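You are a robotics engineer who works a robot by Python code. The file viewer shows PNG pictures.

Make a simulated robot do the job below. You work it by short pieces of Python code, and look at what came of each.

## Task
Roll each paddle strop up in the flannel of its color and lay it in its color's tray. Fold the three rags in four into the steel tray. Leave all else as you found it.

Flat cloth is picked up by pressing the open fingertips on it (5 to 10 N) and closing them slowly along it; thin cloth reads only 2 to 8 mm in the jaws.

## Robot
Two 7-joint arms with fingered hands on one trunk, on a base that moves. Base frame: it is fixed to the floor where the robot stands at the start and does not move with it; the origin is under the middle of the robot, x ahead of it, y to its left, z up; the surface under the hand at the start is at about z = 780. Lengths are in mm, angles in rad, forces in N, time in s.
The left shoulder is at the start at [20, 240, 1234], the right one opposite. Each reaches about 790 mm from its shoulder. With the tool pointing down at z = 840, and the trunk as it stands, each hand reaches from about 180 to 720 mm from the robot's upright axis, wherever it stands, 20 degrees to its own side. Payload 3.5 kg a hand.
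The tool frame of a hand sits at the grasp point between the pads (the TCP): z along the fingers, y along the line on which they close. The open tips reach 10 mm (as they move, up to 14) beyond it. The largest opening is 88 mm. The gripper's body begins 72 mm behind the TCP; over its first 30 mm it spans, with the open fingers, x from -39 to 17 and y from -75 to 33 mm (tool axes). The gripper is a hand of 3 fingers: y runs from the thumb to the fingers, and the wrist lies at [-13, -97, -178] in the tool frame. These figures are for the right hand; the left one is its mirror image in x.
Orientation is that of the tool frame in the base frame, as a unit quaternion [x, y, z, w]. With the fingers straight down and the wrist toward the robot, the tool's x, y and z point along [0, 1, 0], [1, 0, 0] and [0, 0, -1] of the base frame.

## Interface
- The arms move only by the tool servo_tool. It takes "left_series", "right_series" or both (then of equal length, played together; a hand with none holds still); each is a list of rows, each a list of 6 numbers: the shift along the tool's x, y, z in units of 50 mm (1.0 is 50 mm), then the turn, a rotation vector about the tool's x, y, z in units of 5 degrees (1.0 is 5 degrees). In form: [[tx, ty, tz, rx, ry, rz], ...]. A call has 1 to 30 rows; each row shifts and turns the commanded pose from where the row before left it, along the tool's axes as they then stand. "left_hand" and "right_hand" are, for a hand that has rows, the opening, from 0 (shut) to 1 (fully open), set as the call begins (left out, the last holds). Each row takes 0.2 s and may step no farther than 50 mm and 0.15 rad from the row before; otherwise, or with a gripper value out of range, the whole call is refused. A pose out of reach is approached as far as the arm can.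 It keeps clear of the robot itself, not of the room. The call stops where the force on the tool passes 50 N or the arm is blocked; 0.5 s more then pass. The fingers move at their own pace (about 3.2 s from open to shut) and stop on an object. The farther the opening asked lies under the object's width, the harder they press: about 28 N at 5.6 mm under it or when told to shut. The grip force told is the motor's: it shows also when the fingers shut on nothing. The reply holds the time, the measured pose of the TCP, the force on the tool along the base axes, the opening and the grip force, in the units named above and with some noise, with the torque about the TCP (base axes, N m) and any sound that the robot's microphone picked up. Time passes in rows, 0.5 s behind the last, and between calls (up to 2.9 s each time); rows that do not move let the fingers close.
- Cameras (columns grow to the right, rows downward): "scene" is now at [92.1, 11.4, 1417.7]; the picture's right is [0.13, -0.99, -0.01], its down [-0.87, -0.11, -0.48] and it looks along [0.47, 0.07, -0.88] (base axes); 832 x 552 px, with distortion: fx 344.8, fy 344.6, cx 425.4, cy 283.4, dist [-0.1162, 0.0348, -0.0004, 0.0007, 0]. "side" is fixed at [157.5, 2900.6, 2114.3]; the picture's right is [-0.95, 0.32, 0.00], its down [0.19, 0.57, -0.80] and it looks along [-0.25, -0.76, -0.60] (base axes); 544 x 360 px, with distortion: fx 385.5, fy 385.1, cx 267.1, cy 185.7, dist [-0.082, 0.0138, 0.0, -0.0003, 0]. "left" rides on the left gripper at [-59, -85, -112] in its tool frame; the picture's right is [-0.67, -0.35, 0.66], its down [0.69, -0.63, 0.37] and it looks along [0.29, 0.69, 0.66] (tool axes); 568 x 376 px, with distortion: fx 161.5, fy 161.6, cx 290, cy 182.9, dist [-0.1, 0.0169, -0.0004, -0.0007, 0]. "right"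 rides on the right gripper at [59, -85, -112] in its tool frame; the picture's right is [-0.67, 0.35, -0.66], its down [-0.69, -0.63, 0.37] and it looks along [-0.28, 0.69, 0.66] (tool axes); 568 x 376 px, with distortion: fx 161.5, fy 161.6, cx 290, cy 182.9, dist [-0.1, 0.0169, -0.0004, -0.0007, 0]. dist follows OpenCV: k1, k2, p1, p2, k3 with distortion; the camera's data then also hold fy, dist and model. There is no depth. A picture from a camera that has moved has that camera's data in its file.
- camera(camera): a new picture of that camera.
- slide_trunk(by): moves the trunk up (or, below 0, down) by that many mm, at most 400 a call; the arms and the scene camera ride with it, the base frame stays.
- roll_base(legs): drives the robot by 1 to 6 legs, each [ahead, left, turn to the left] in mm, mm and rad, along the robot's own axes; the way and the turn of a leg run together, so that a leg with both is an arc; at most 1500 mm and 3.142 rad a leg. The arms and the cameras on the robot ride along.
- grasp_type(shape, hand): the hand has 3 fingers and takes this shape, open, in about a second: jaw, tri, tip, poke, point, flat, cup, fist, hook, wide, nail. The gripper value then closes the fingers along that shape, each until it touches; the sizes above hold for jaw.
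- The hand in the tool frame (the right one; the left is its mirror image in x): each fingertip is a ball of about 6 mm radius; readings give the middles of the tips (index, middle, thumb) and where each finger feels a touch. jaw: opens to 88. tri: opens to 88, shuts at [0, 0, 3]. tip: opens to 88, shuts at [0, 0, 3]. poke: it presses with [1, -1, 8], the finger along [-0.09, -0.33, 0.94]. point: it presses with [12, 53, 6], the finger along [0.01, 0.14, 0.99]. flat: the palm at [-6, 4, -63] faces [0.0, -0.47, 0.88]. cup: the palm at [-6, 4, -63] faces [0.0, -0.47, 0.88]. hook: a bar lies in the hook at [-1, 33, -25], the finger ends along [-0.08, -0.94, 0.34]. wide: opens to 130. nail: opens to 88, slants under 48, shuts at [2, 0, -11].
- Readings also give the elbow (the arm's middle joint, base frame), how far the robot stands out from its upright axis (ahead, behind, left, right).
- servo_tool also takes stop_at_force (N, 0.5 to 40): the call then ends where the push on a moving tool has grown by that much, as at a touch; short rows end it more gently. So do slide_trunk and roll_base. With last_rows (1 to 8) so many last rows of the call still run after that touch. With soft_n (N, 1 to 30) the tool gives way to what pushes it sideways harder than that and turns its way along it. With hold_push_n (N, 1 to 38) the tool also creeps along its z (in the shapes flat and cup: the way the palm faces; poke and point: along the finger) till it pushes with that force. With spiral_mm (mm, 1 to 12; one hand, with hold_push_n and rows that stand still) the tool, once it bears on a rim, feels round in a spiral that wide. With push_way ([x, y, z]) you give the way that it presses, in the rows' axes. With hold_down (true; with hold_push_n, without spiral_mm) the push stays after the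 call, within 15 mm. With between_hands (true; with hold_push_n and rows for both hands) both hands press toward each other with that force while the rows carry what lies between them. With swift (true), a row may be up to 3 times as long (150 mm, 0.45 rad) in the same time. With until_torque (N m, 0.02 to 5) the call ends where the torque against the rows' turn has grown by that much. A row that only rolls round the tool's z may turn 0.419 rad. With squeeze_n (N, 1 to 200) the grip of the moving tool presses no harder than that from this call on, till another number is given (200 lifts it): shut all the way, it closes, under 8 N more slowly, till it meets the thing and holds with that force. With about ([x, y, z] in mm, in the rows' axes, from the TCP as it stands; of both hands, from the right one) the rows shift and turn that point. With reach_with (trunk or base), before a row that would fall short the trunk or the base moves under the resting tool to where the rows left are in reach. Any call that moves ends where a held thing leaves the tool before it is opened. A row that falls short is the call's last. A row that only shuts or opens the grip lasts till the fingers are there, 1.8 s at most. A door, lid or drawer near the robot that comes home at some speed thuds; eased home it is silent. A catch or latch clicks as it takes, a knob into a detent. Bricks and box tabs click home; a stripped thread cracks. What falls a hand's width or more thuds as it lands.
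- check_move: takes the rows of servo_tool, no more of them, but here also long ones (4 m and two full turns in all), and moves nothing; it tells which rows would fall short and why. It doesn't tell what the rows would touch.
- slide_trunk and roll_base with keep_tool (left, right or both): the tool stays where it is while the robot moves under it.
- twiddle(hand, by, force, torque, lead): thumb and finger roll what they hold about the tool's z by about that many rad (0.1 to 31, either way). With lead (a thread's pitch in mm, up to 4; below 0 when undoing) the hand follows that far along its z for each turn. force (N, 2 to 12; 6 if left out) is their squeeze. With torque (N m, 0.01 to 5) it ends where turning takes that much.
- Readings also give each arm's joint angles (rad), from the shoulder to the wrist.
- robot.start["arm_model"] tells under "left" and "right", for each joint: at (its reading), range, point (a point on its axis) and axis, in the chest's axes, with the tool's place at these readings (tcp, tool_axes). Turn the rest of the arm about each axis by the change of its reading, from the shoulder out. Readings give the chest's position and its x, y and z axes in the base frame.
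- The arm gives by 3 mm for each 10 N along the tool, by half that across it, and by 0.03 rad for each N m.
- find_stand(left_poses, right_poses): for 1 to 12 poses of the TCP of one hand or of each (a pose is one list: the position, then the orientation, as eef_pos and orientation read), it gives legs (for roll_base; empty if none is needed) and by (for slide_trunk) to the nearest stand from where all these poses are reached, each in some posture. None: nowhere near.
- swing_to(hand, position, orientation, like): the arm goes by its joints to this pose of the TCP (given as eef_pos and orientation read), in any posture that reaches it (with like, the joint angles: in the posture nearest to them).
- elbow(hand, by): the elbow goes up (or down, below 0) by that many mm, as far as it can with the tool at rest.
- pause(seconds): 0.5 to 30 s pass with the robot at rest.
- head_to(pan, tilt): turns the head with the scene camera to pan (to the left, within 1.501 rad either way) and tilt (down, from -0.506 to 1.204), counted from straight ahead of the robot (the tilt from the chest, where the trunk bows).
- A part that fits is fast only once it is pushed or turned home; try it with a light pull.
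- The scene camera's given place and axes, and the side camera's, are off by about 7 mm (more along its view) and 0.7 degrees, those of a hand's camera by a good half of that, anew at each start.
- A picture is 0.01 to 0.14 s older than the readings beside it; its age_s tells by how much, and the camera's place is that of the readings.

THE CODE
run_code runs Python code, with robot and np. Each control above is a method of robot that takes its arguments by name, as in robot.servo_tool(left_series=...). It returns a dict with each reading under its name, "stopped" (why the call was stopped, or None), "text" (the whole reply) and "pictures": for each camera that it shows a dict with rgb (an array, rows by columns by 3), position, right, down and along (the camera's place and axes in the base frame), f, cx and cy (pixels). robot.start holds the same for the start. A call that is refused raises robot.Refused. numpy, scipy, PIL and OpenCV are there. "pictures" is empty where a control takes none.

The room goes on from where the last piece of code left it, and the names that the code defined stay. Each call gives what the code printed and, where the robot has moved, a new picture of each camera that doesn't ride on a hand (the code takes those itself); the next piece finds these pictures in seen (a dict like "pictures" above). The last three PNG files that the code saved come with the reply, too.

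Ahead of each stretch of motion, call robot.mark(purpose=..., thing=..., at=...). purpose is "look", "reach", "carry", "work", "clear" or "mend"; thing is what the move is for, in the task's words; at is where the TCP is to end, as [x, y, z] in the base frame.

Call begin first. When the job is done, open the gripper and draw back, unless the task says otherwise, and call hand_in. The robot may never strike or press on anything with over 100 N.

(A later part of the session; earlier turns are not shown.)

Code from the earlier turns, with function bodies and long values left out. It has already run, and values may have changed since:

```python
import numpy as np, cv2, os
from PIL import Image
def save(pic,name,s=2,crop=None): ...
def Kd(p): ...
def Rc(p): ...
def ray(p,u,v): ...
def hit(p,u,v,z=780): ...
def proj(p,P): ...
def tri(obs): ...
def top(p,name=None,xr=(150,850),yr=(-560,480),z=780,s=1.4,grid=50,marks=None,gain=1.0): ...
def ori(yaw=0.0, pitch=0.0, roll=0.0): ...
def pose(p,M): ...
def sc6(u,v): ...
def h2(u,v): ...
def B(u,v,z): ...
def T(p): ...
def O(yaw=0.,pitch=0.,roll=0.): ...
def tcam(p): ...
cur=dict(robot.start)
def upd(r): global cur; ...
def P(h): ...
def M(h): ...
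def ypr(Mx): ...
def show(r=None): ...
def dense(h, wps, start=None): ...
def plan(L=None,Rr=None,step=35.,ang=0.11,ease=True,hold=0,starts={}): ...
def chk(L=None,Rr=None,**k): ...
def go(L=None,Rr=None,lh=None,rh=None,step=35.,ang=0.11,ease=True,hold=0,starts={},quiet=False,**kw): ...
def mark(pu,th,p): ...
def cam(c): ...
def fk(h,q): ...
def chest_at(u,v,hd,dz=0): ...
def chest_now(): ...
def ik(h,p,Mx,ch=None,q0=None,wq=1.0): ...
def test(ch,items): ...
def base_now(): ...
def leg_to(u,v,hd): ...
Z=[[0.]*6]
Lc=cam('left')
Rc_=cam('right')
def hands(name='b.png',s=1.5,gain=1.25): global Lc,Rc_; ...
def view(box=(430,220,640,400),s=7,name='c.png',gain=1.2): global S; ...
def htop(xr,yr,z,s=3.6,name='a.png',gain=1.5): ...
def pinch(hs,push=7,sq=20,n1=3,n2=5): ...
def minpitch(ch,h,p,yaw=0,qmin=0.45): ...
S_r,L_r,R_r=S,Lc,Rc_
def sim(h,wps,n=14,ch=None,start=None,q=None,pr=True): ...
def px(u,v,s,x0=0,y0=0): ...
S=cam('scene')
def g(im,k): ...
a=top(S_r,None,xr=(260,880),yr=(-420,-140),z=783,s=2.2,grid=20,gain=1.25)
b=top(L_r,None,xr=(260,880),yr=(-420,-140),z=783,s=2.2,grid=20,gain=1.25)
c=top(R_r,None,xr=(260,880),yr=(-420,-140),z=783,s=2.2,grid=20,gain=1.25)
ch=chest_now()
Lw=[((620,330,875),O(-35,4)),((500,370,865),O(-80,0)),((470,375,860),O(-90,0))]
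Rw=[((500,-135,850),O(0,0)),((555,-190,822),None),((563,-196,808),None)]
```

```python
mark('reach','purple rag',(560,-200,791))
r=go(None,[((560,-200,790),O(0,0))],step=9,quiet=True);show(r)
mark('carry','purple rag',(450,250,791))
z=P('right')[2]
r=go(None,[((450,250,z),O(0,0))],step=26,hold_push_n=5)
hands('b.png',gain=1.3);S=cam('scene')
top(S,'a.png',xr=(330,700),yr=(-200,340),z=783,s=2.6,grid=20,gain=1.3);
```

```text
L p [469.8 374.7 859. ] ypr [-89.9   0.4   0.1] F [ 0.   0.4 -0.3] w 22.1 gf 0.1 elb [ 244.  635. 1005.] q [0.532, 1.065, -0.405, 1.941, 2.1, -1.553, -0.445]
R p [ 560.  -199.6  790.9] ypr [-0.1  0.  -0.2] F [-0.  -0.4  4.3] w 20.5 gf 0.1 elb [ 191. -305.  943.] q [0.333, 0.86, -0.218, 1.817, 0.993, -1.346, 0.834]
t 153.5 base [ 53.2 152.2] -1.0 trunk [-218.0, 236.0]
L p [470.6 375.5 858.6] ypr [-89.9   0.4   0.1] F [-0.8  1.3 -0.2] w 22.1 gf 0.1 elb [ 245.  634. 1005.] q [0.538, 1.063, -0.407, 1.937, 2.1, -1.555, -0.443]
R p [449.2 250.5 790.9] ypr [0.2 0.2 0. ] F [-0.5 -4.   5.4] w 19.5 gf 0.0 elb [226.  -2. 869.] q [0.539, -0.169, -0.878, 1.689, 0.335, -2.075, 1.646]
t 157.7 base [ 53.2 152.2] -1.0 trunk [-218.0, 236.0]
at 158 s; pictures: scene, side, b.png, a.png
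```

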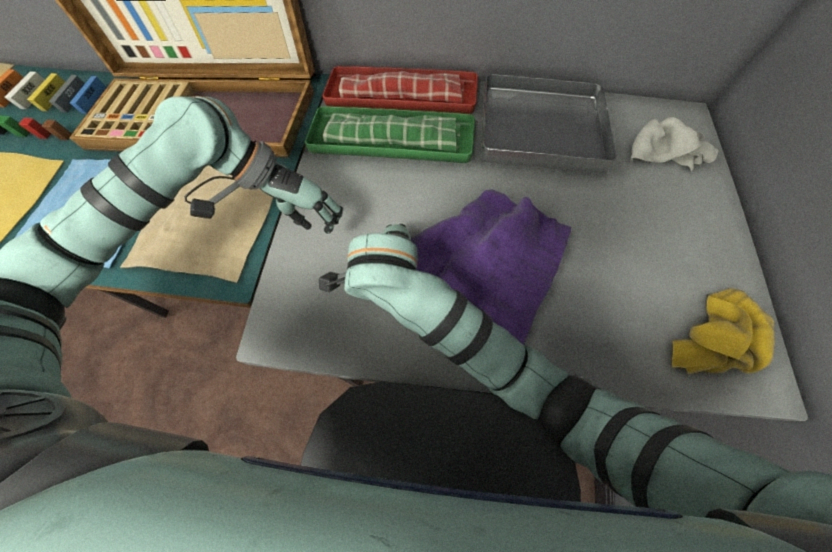

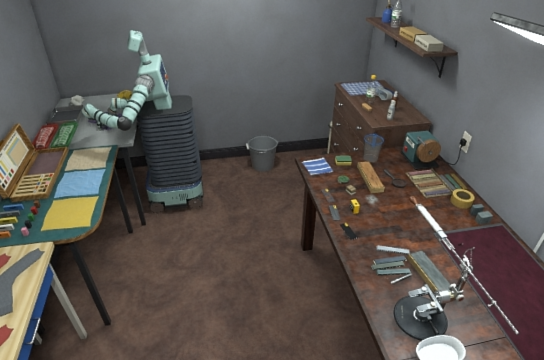

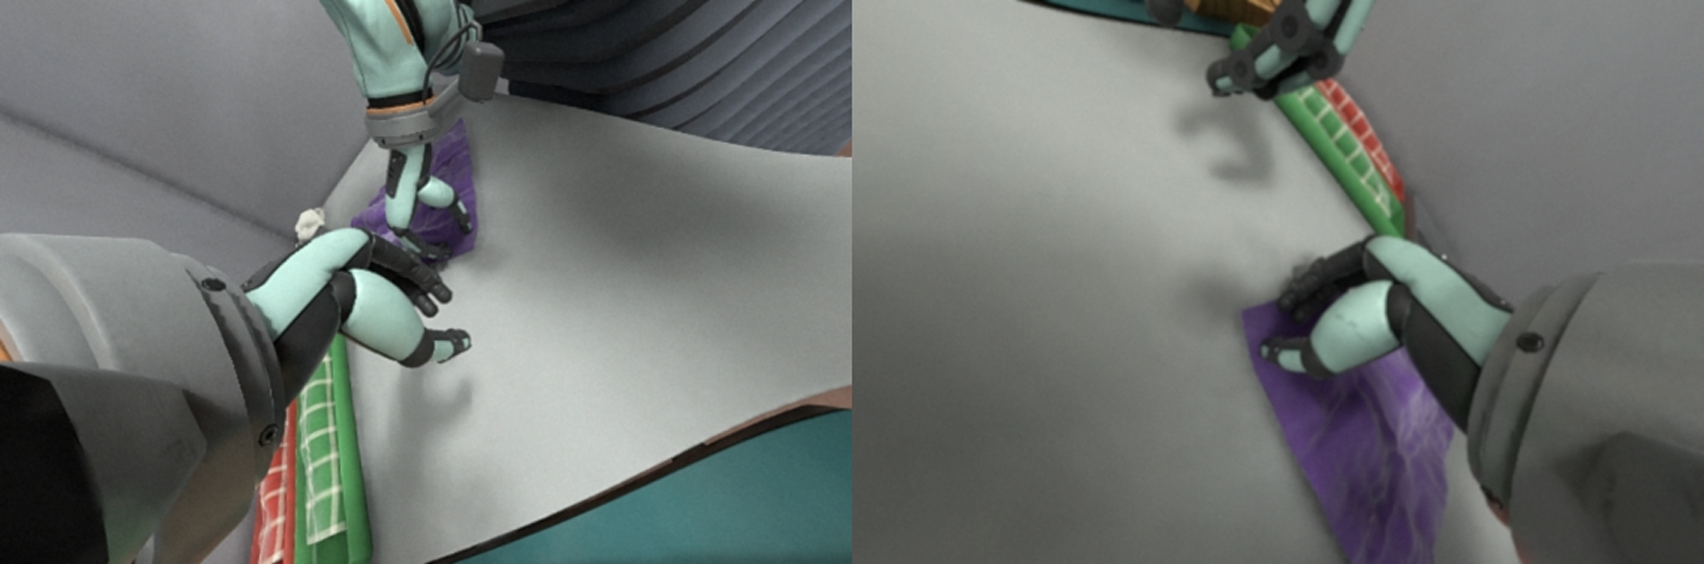

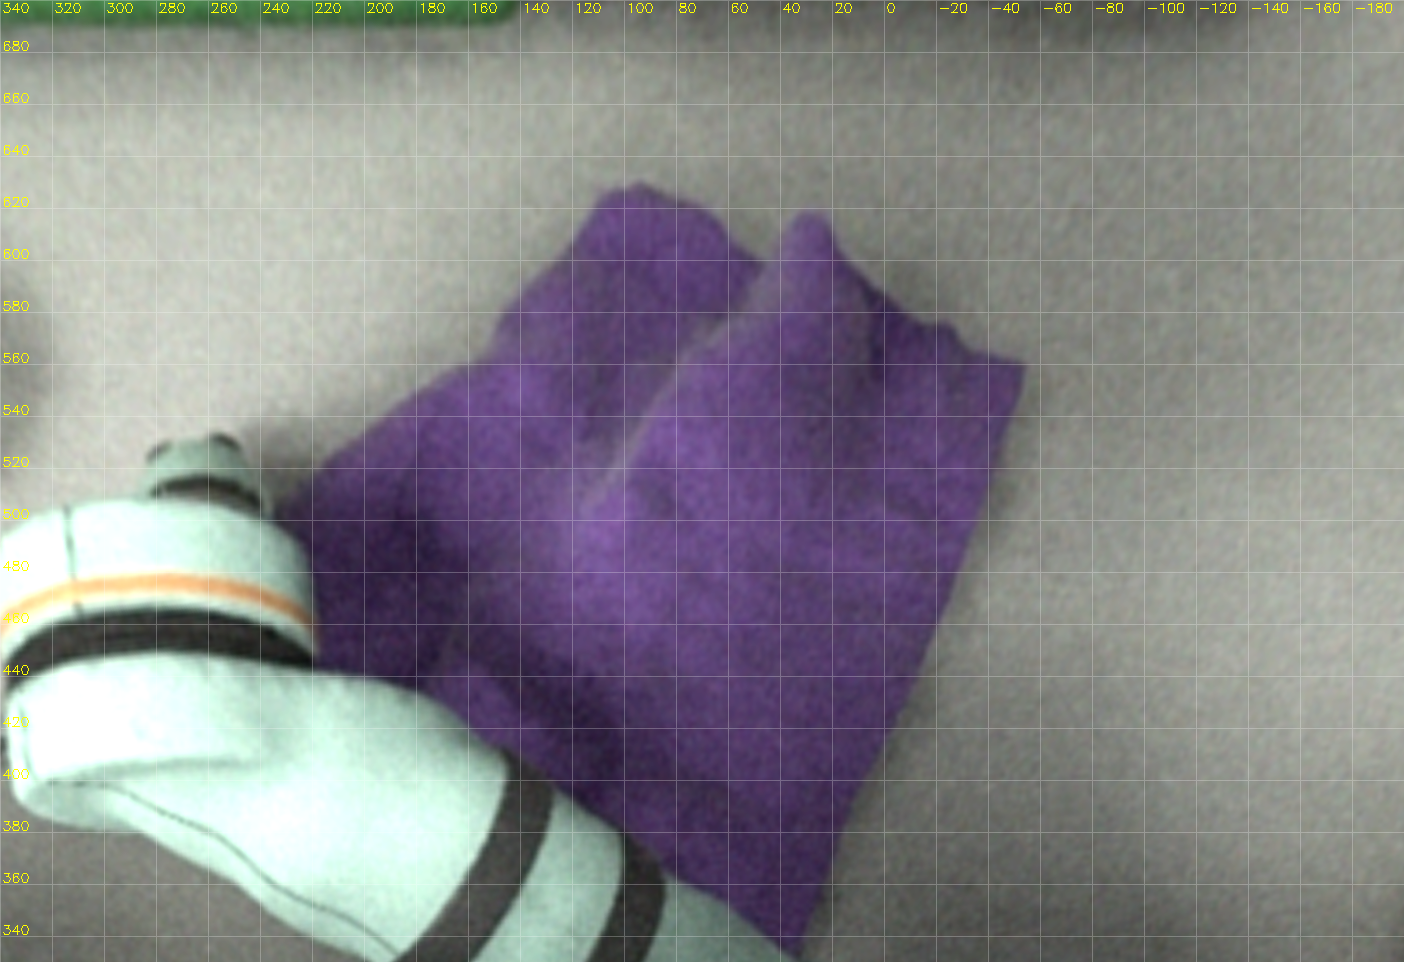

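```python
st={'right':(P('right')-[0,0,1.5],O(0,0))}
Lw=[((468,368,858),O(-92,0)),((452,310,845),O(-105,0)),((440,262,822),O(-115,0))]
Rw=[((446,238,822),O(3,0)),((390,130,845),O(35,0)),((338,58,822),O(62,0))]
print(chk(Lw+[((440,255,790),None)],Rw+[((338,58,790),None)]))
mark('reach','purple rag, near corners',(338,58,822))
r=go(Lw,Rw,starts=st)
hands('b.png',gain=1.3);S=cam('scene')
top(S,'a.png',xr=(280,700),yr=(-120,340),z=782,s=2.8,grid=20,gain=1.3)
a=top(Lc,None,xr=(280,540),yr=(-20,320),z=782,s=2.6,grid=20,gain=1.4);b=top(Rc_,None,xr=(280,540),yr=(-20,320),z=782,s=2.6,grid=20,gain=1.6)
Image.fromarray(np.hstack([a,b])).save('c.png')
```

```text
every row is in reach
left fingertips at the last pose, as now bent (base frame): [[456.0, 184.0, 786.0], [469.0, 176.0, 786.0], [479.0, 210.0, 787.0]]
right fingertips at the last pose, as now bent (base frame): [[346.0, 28.0, 784.0], [359.0, 21.0, 785.0], [333.0, -1.0, 785.0]]
L p [439.5 261.6 820.9] ypr [-115.2   -0.3   -0.1] F [-0.   1.1  0.5] w 22.1 gf 0.1 elb [306. 560. 964.] q [0.731, 0.773, -0.686, 1.883, 2.054, -1.717, -0.52]
R p [338.6  57.4 820.6] ypr [62.2  0.3 -0. ] F [-1.8 -2.2  1.8] w 19.5 gf 0.0 elb [ 184. -284.  918.] q [0.325, 0.792, -0.702, 2.498, 1.129, -1.532, 0.562]
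t 161.0 base [ 53.2 152.2] -1.0 trunk [-218.0, 236.0]
at 161 s; pictures: scene, side, b.png, a.png, c.png
```

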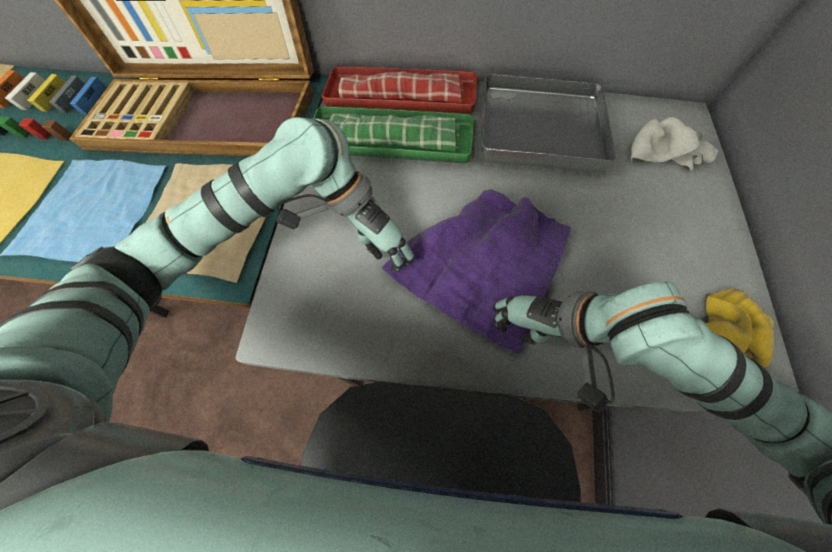

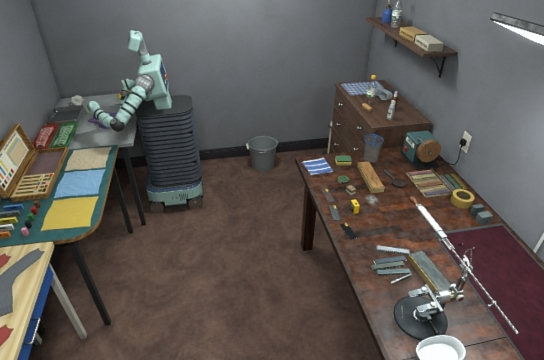

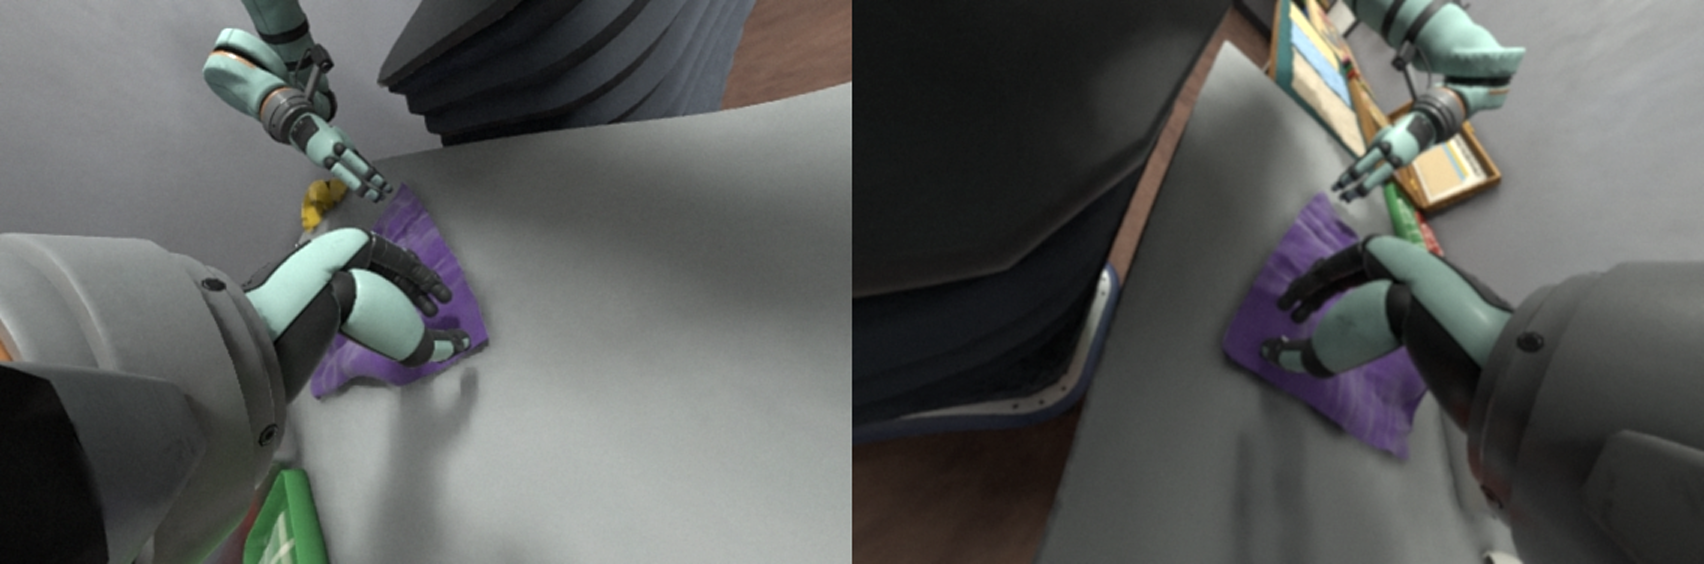

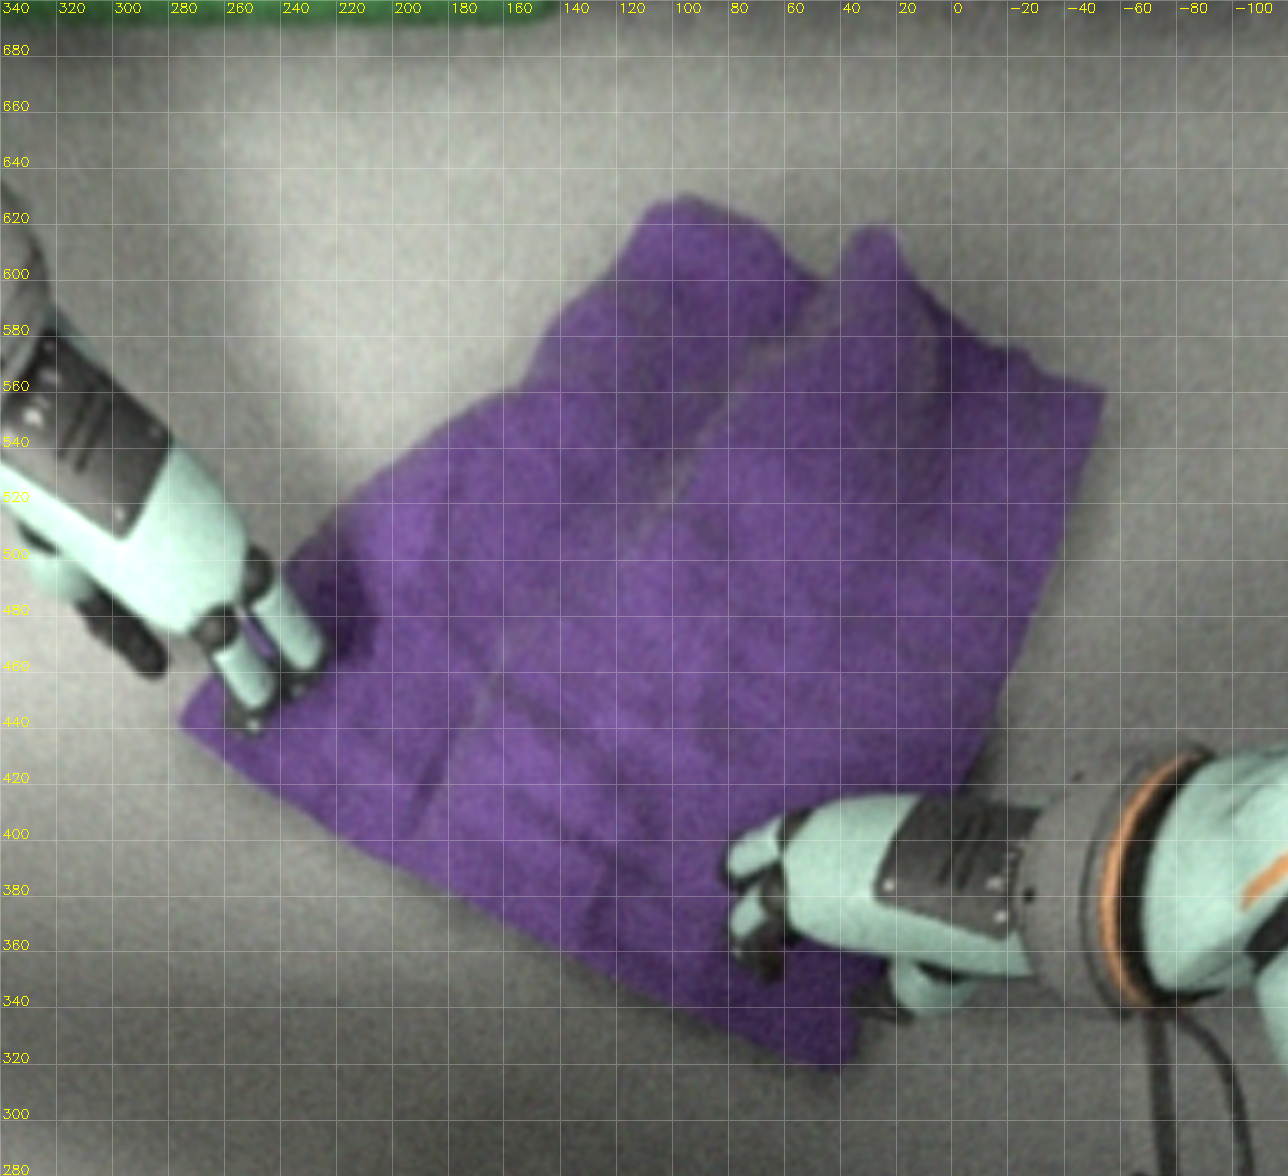

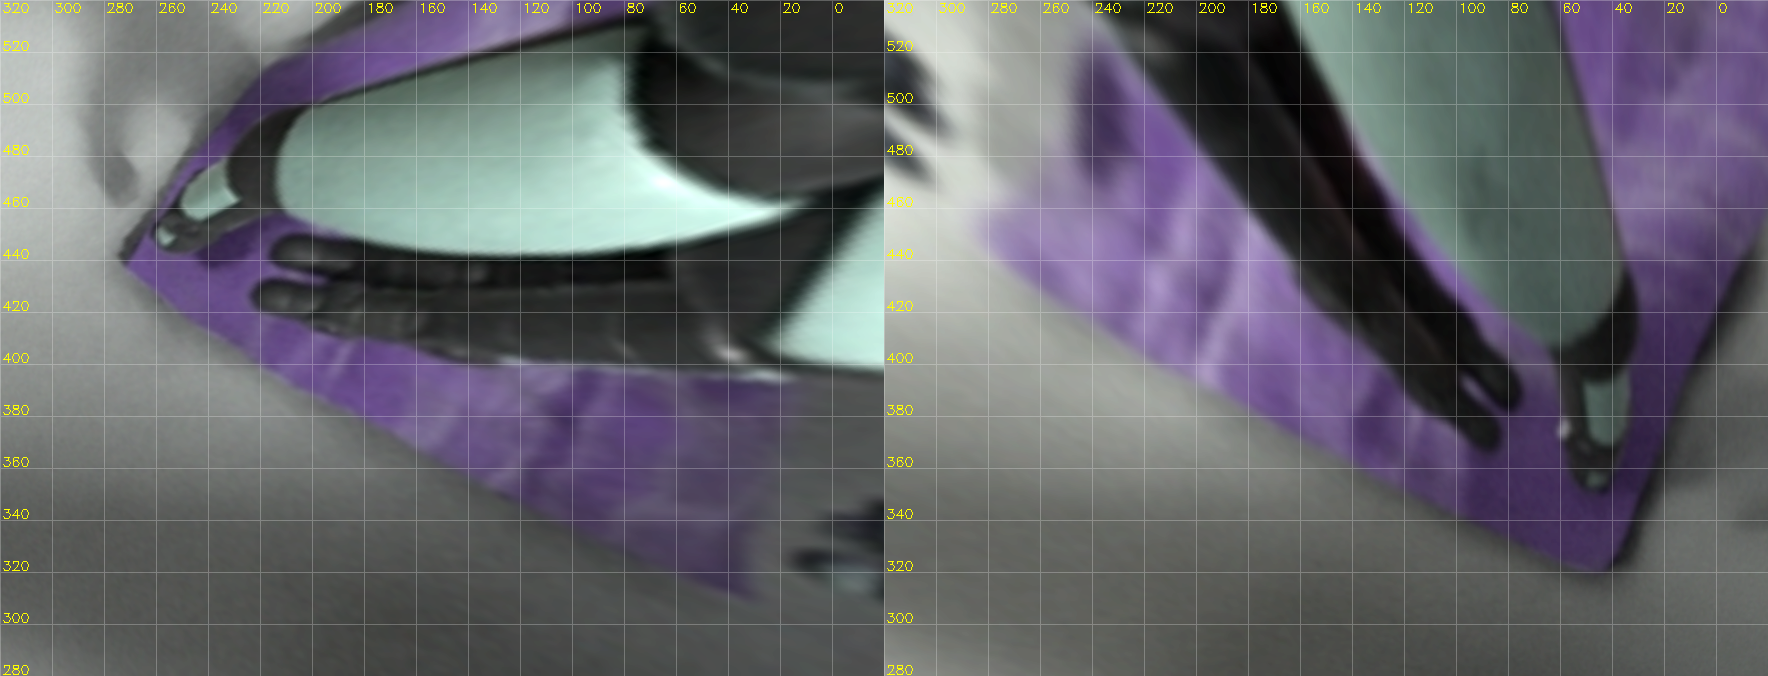

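```python
def pinch2(hs,shift=15,push=7,sq=7,n1=3):
    r=upd(robot.servo_tool(**{h+'_series':Z*n1 for h in hs},hold_push_n=push))
    print('pressed',[(P(h),cur[h+'_ft_force'][2],cur[h+'_grip_width']) for h in hs],r['stopped'])
    rows=[[0,shift/50/4,0,0,0,0]]*4+Z*3
    r=upd(robot.servo_tool(**{h+'_series':rows for h in hs},**{h+'_hand':0. for h in hs},hold_push_n=push,squeeze_n=sq))
    print('shut',[(P(h),cur[h+'_ft_force'][2],cur[h+'_grip_width'],cur[h+'_grip_force'],cur[h+'_fingertips']) for h in hs],r['stopped'])
    return {h:(P(h)-[0,0,0.3*push],M(h)) for h in hs}
oL=O(-117.6,0);oR=O(62.4,0)
mark('reach','purple rag, near corners',(337,51,791))
r=go([((440.5,248.4,792.5),oL)],[((337,50.6,792.5),oR)],lh=0.26,rh=0.26,step=12)
mark('work','purple rag, near corners',(344,64,791))
st=pinch2(['left','right'])
hands('a.png',gain=1.4)
def pair(u,v,z,half,ang=0):
    e=np.array([np.sin(np.radians(-ang)),np.cos(np.radians(ang)),0])
    c=np.array([u,v,z],float)
    return (c+half*e,O(-90+ang,0)),(c-half*e,O(90+ang,0))
def pairs(*ws):
    p=[pair(*w) for w in ws];return [a for a,b in p],[b for a,b in p]
Lw,Rw=pairs((395,150,835,96,-25),(425,150,940,96,-12),(420,150,1065,96,0))
print(chk(Lw,Rw))
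mark('work','purple rag, lift to hang flat',(420,54,1065))
r=go(Lw,Rw,step=28,starts=st)
hands('b.png',gain=1.4);view((330,60,680,400),4)
```

```text
L p [441.  248.4 792.2] ypr [-117.7    0.1    0. ] F [0.2 1.9 1.6] w 23.7 gf 0.1 elb [306. 543. 949.] q [0.719, 0.7, -0.719, 1.799, 2.005, -1.714, -0.606]
R p [336.6  49.9 793. ] ypr [62.6 -0.4  0. ] F [-1.6  0.2  1.7] w 21.1 gf 0.0 elb [ 165. -288.  916.] q [0.258, 0.805, -0.716, 2.44, 1.063, -1.429, 0.447]
t 162.4 base [ 53.2 152.2] -1.0 trunk [-218.0, 236.0]
pressed [(array([440.2, 248.3, 790.7]), 5.1, 24.0), (array([336.4,  50.1, 791. ]), 3.6, 21.8)] None
shut [(array([432.8, 234.8, 791.7]), 7.9, 0.0, 7.3, [[-5.5, 2.2, 3.4], [8.6, 1.6, 4.3], [0.6, -10.3, 3.9]]), (array([343.1,  63.3, 791.1]), 6.8, 0.0, 6.7, [[6.2, 2.2, 2.6], [-9.9, 1.4, 3.3], [-1.7, -9.1, 3.3]])] None
every row is in reach
left fingertips at the last pose, as now bent (base frame): [[444.0, 187.0, 1059.0], [458.0, 185.0, 1058.0], [451.0, 198.0, 1058.0]]
right fingertips at the last pose, as now bent (base frame): [[418.0, 1.0, 1061.0], [434.0, -3.0, 1061.0], [425.0, -11.0, 1060.0]]
L p [ 420.6  245.9 1064.5] ypr [-89.9  -0.2  -0.2] F [-1.   0.5  0. ] w 0.0 gf 7.6 elb [ 356.  591. 1122.] q [1.234, 1.073, -0.569, 2.204, 2.339, -1.632, 0.326]
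R p [ 420.8   53.8 1066.2] ypr [89.7 -0.   0.2] F [-0.5 -1.7 -2.4] w 0.0 gf 6.8 elb [ 350. -281. 1106.] q [1.208, 1.004, -0.517, 2.176, 2.356, -1.721, 0.349]
t 168.1 base [ 53.2 152.2] -1.0 trunk [-218.0, 236.0]
at 169 s; pictures: scene, side, a.png, b.png, c.png
```

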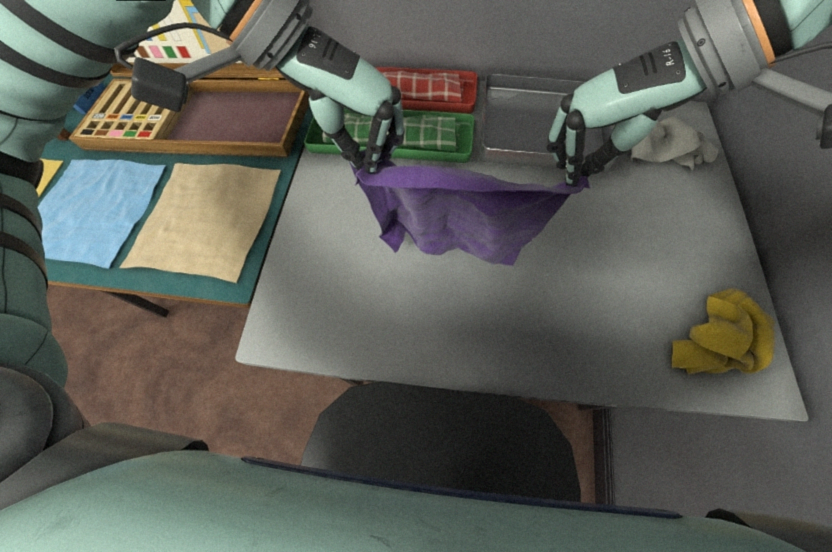

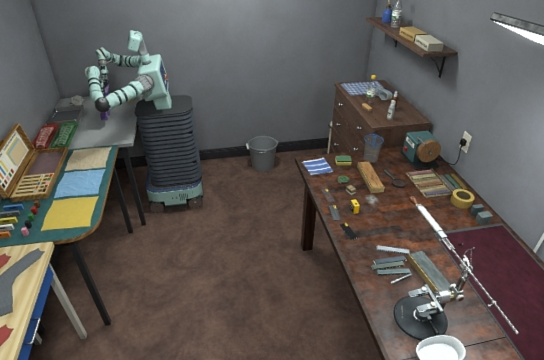

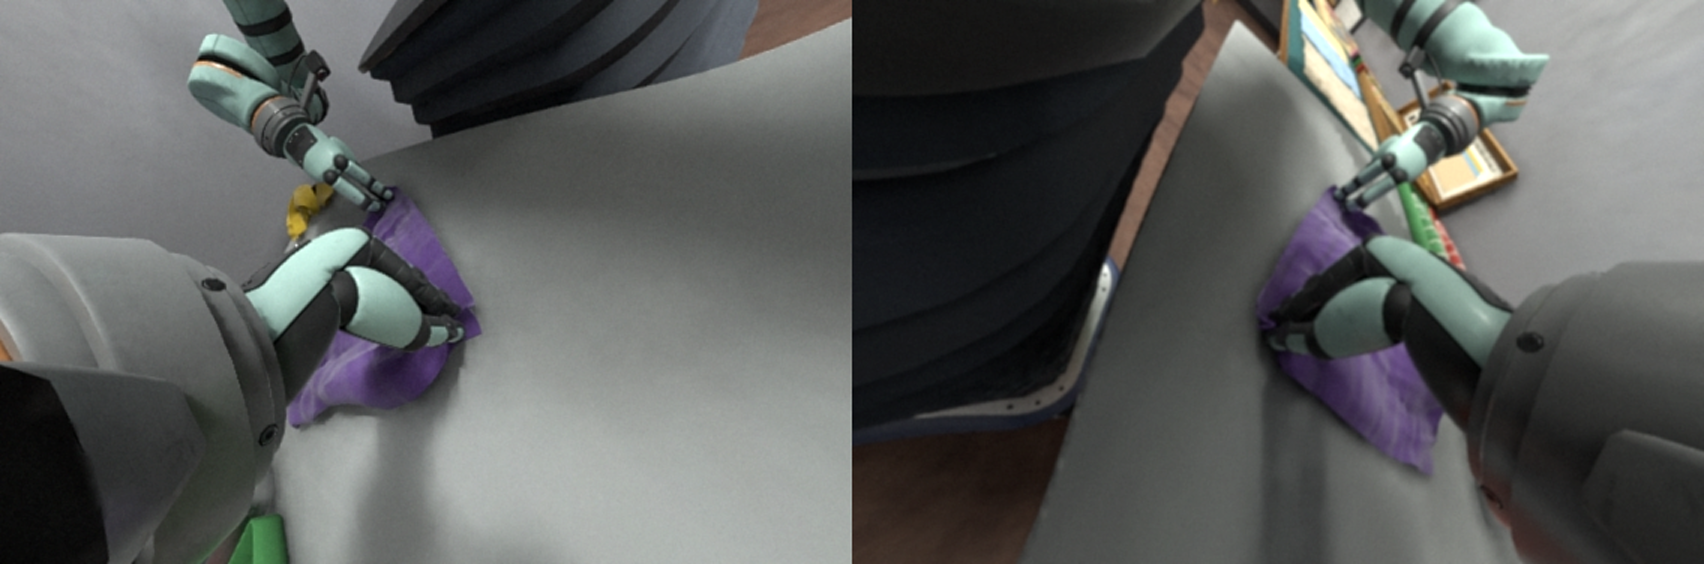

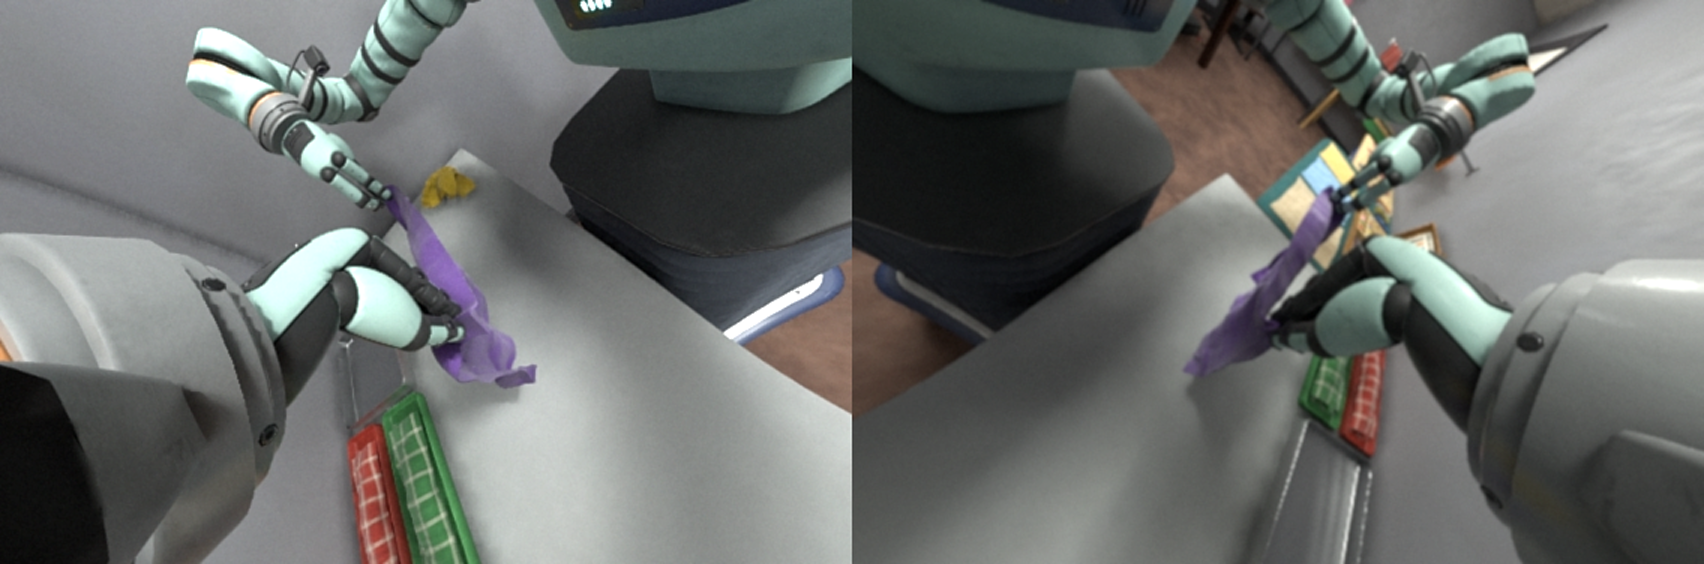

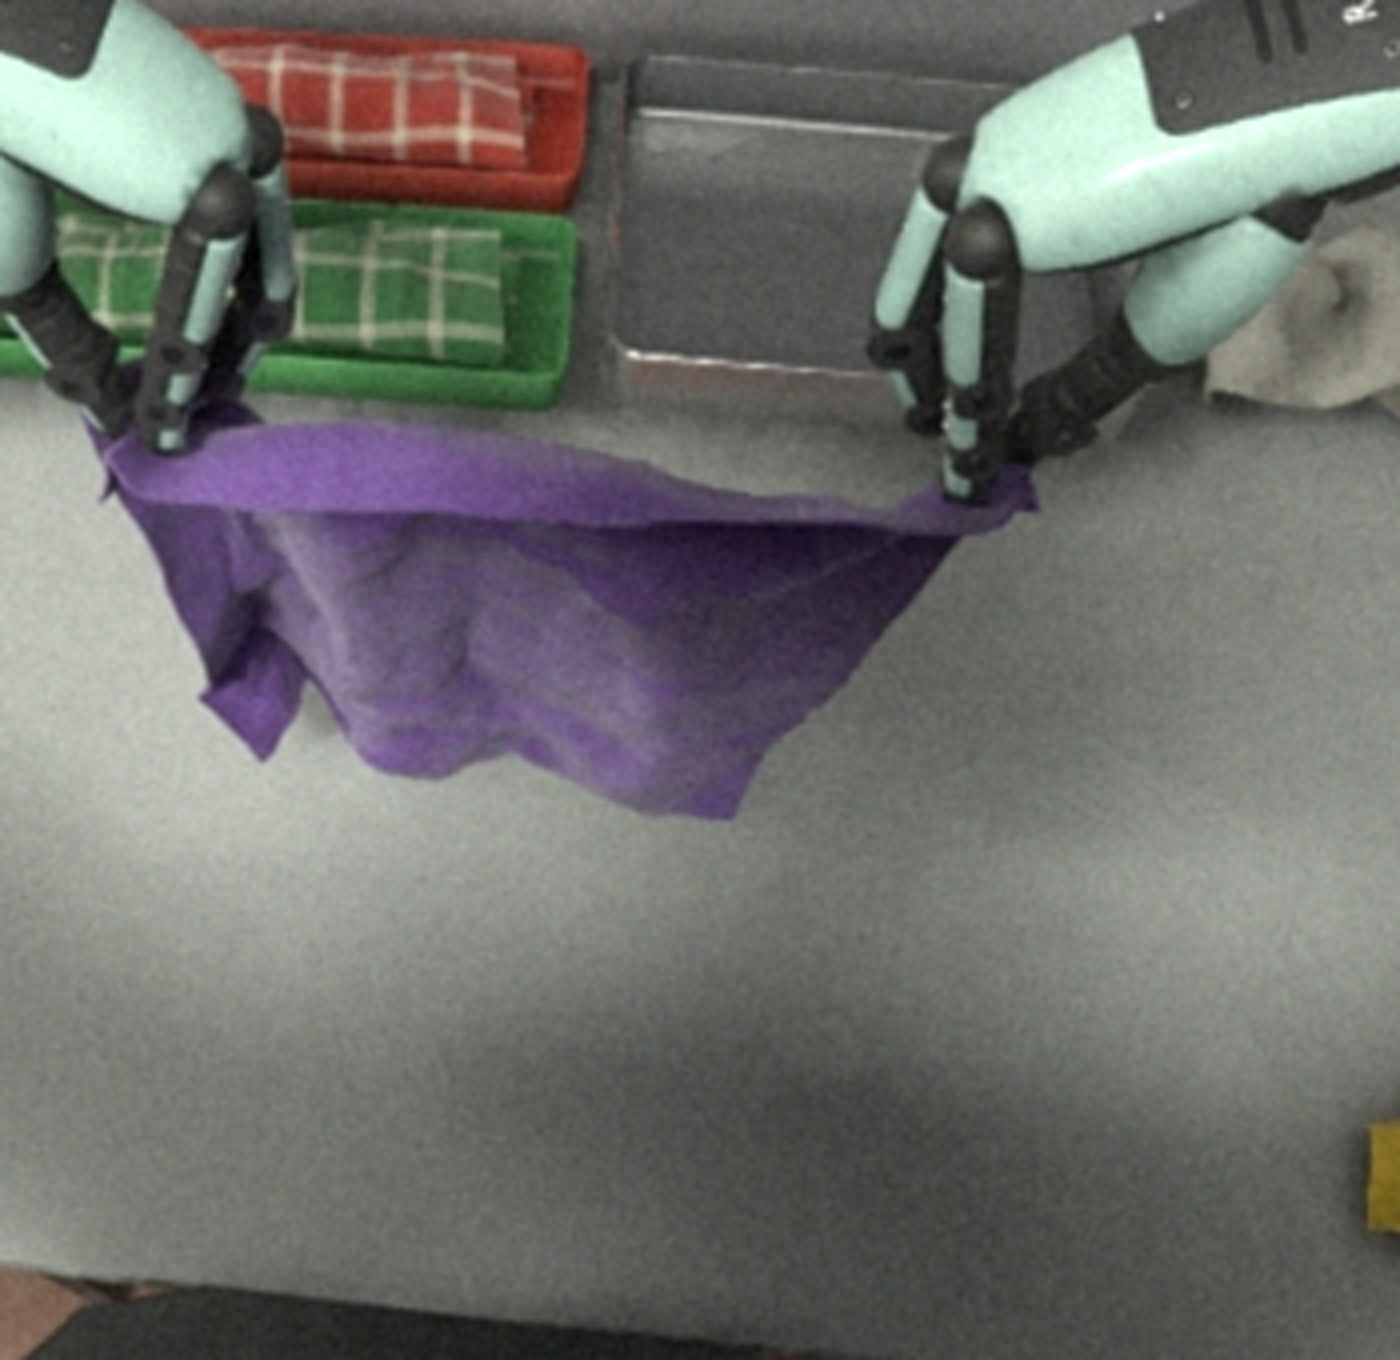

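```python
print(tri([(S,*px(735,818,4,330,60)),(Rc_,*px(1187-852,372,1.5))]))
print(tri([(S,*px(265,760,4,330,60)),(Lc,*px(535,366,1.5))]))
print(tri([(S,*px(202,697,4,330,60)),(Lc,*px(500,388,1.5))]))
save(g(Lc['rgb'],1.4),'a.png',8,(230,110,400,280));save(g(Rc_['rgb'],1.6),'b.png',8,(190,110,360,280))
sd=cam('side');save(sd,'c.png',12,(60,40,170,150))
```

```text
(array([451.4,  59.8, 824.2]), [1.5788006559283514, 1.5788006559282532])
(array([438.9, 243. , 857.3]), [0.39982228460984415, 0.3998222846098075])
(array([459.2, 258.5, 899. ]), [18.2154278309803, 18.21542783098038])
at 170 s; pictures: a.png, b.png, c.png
```

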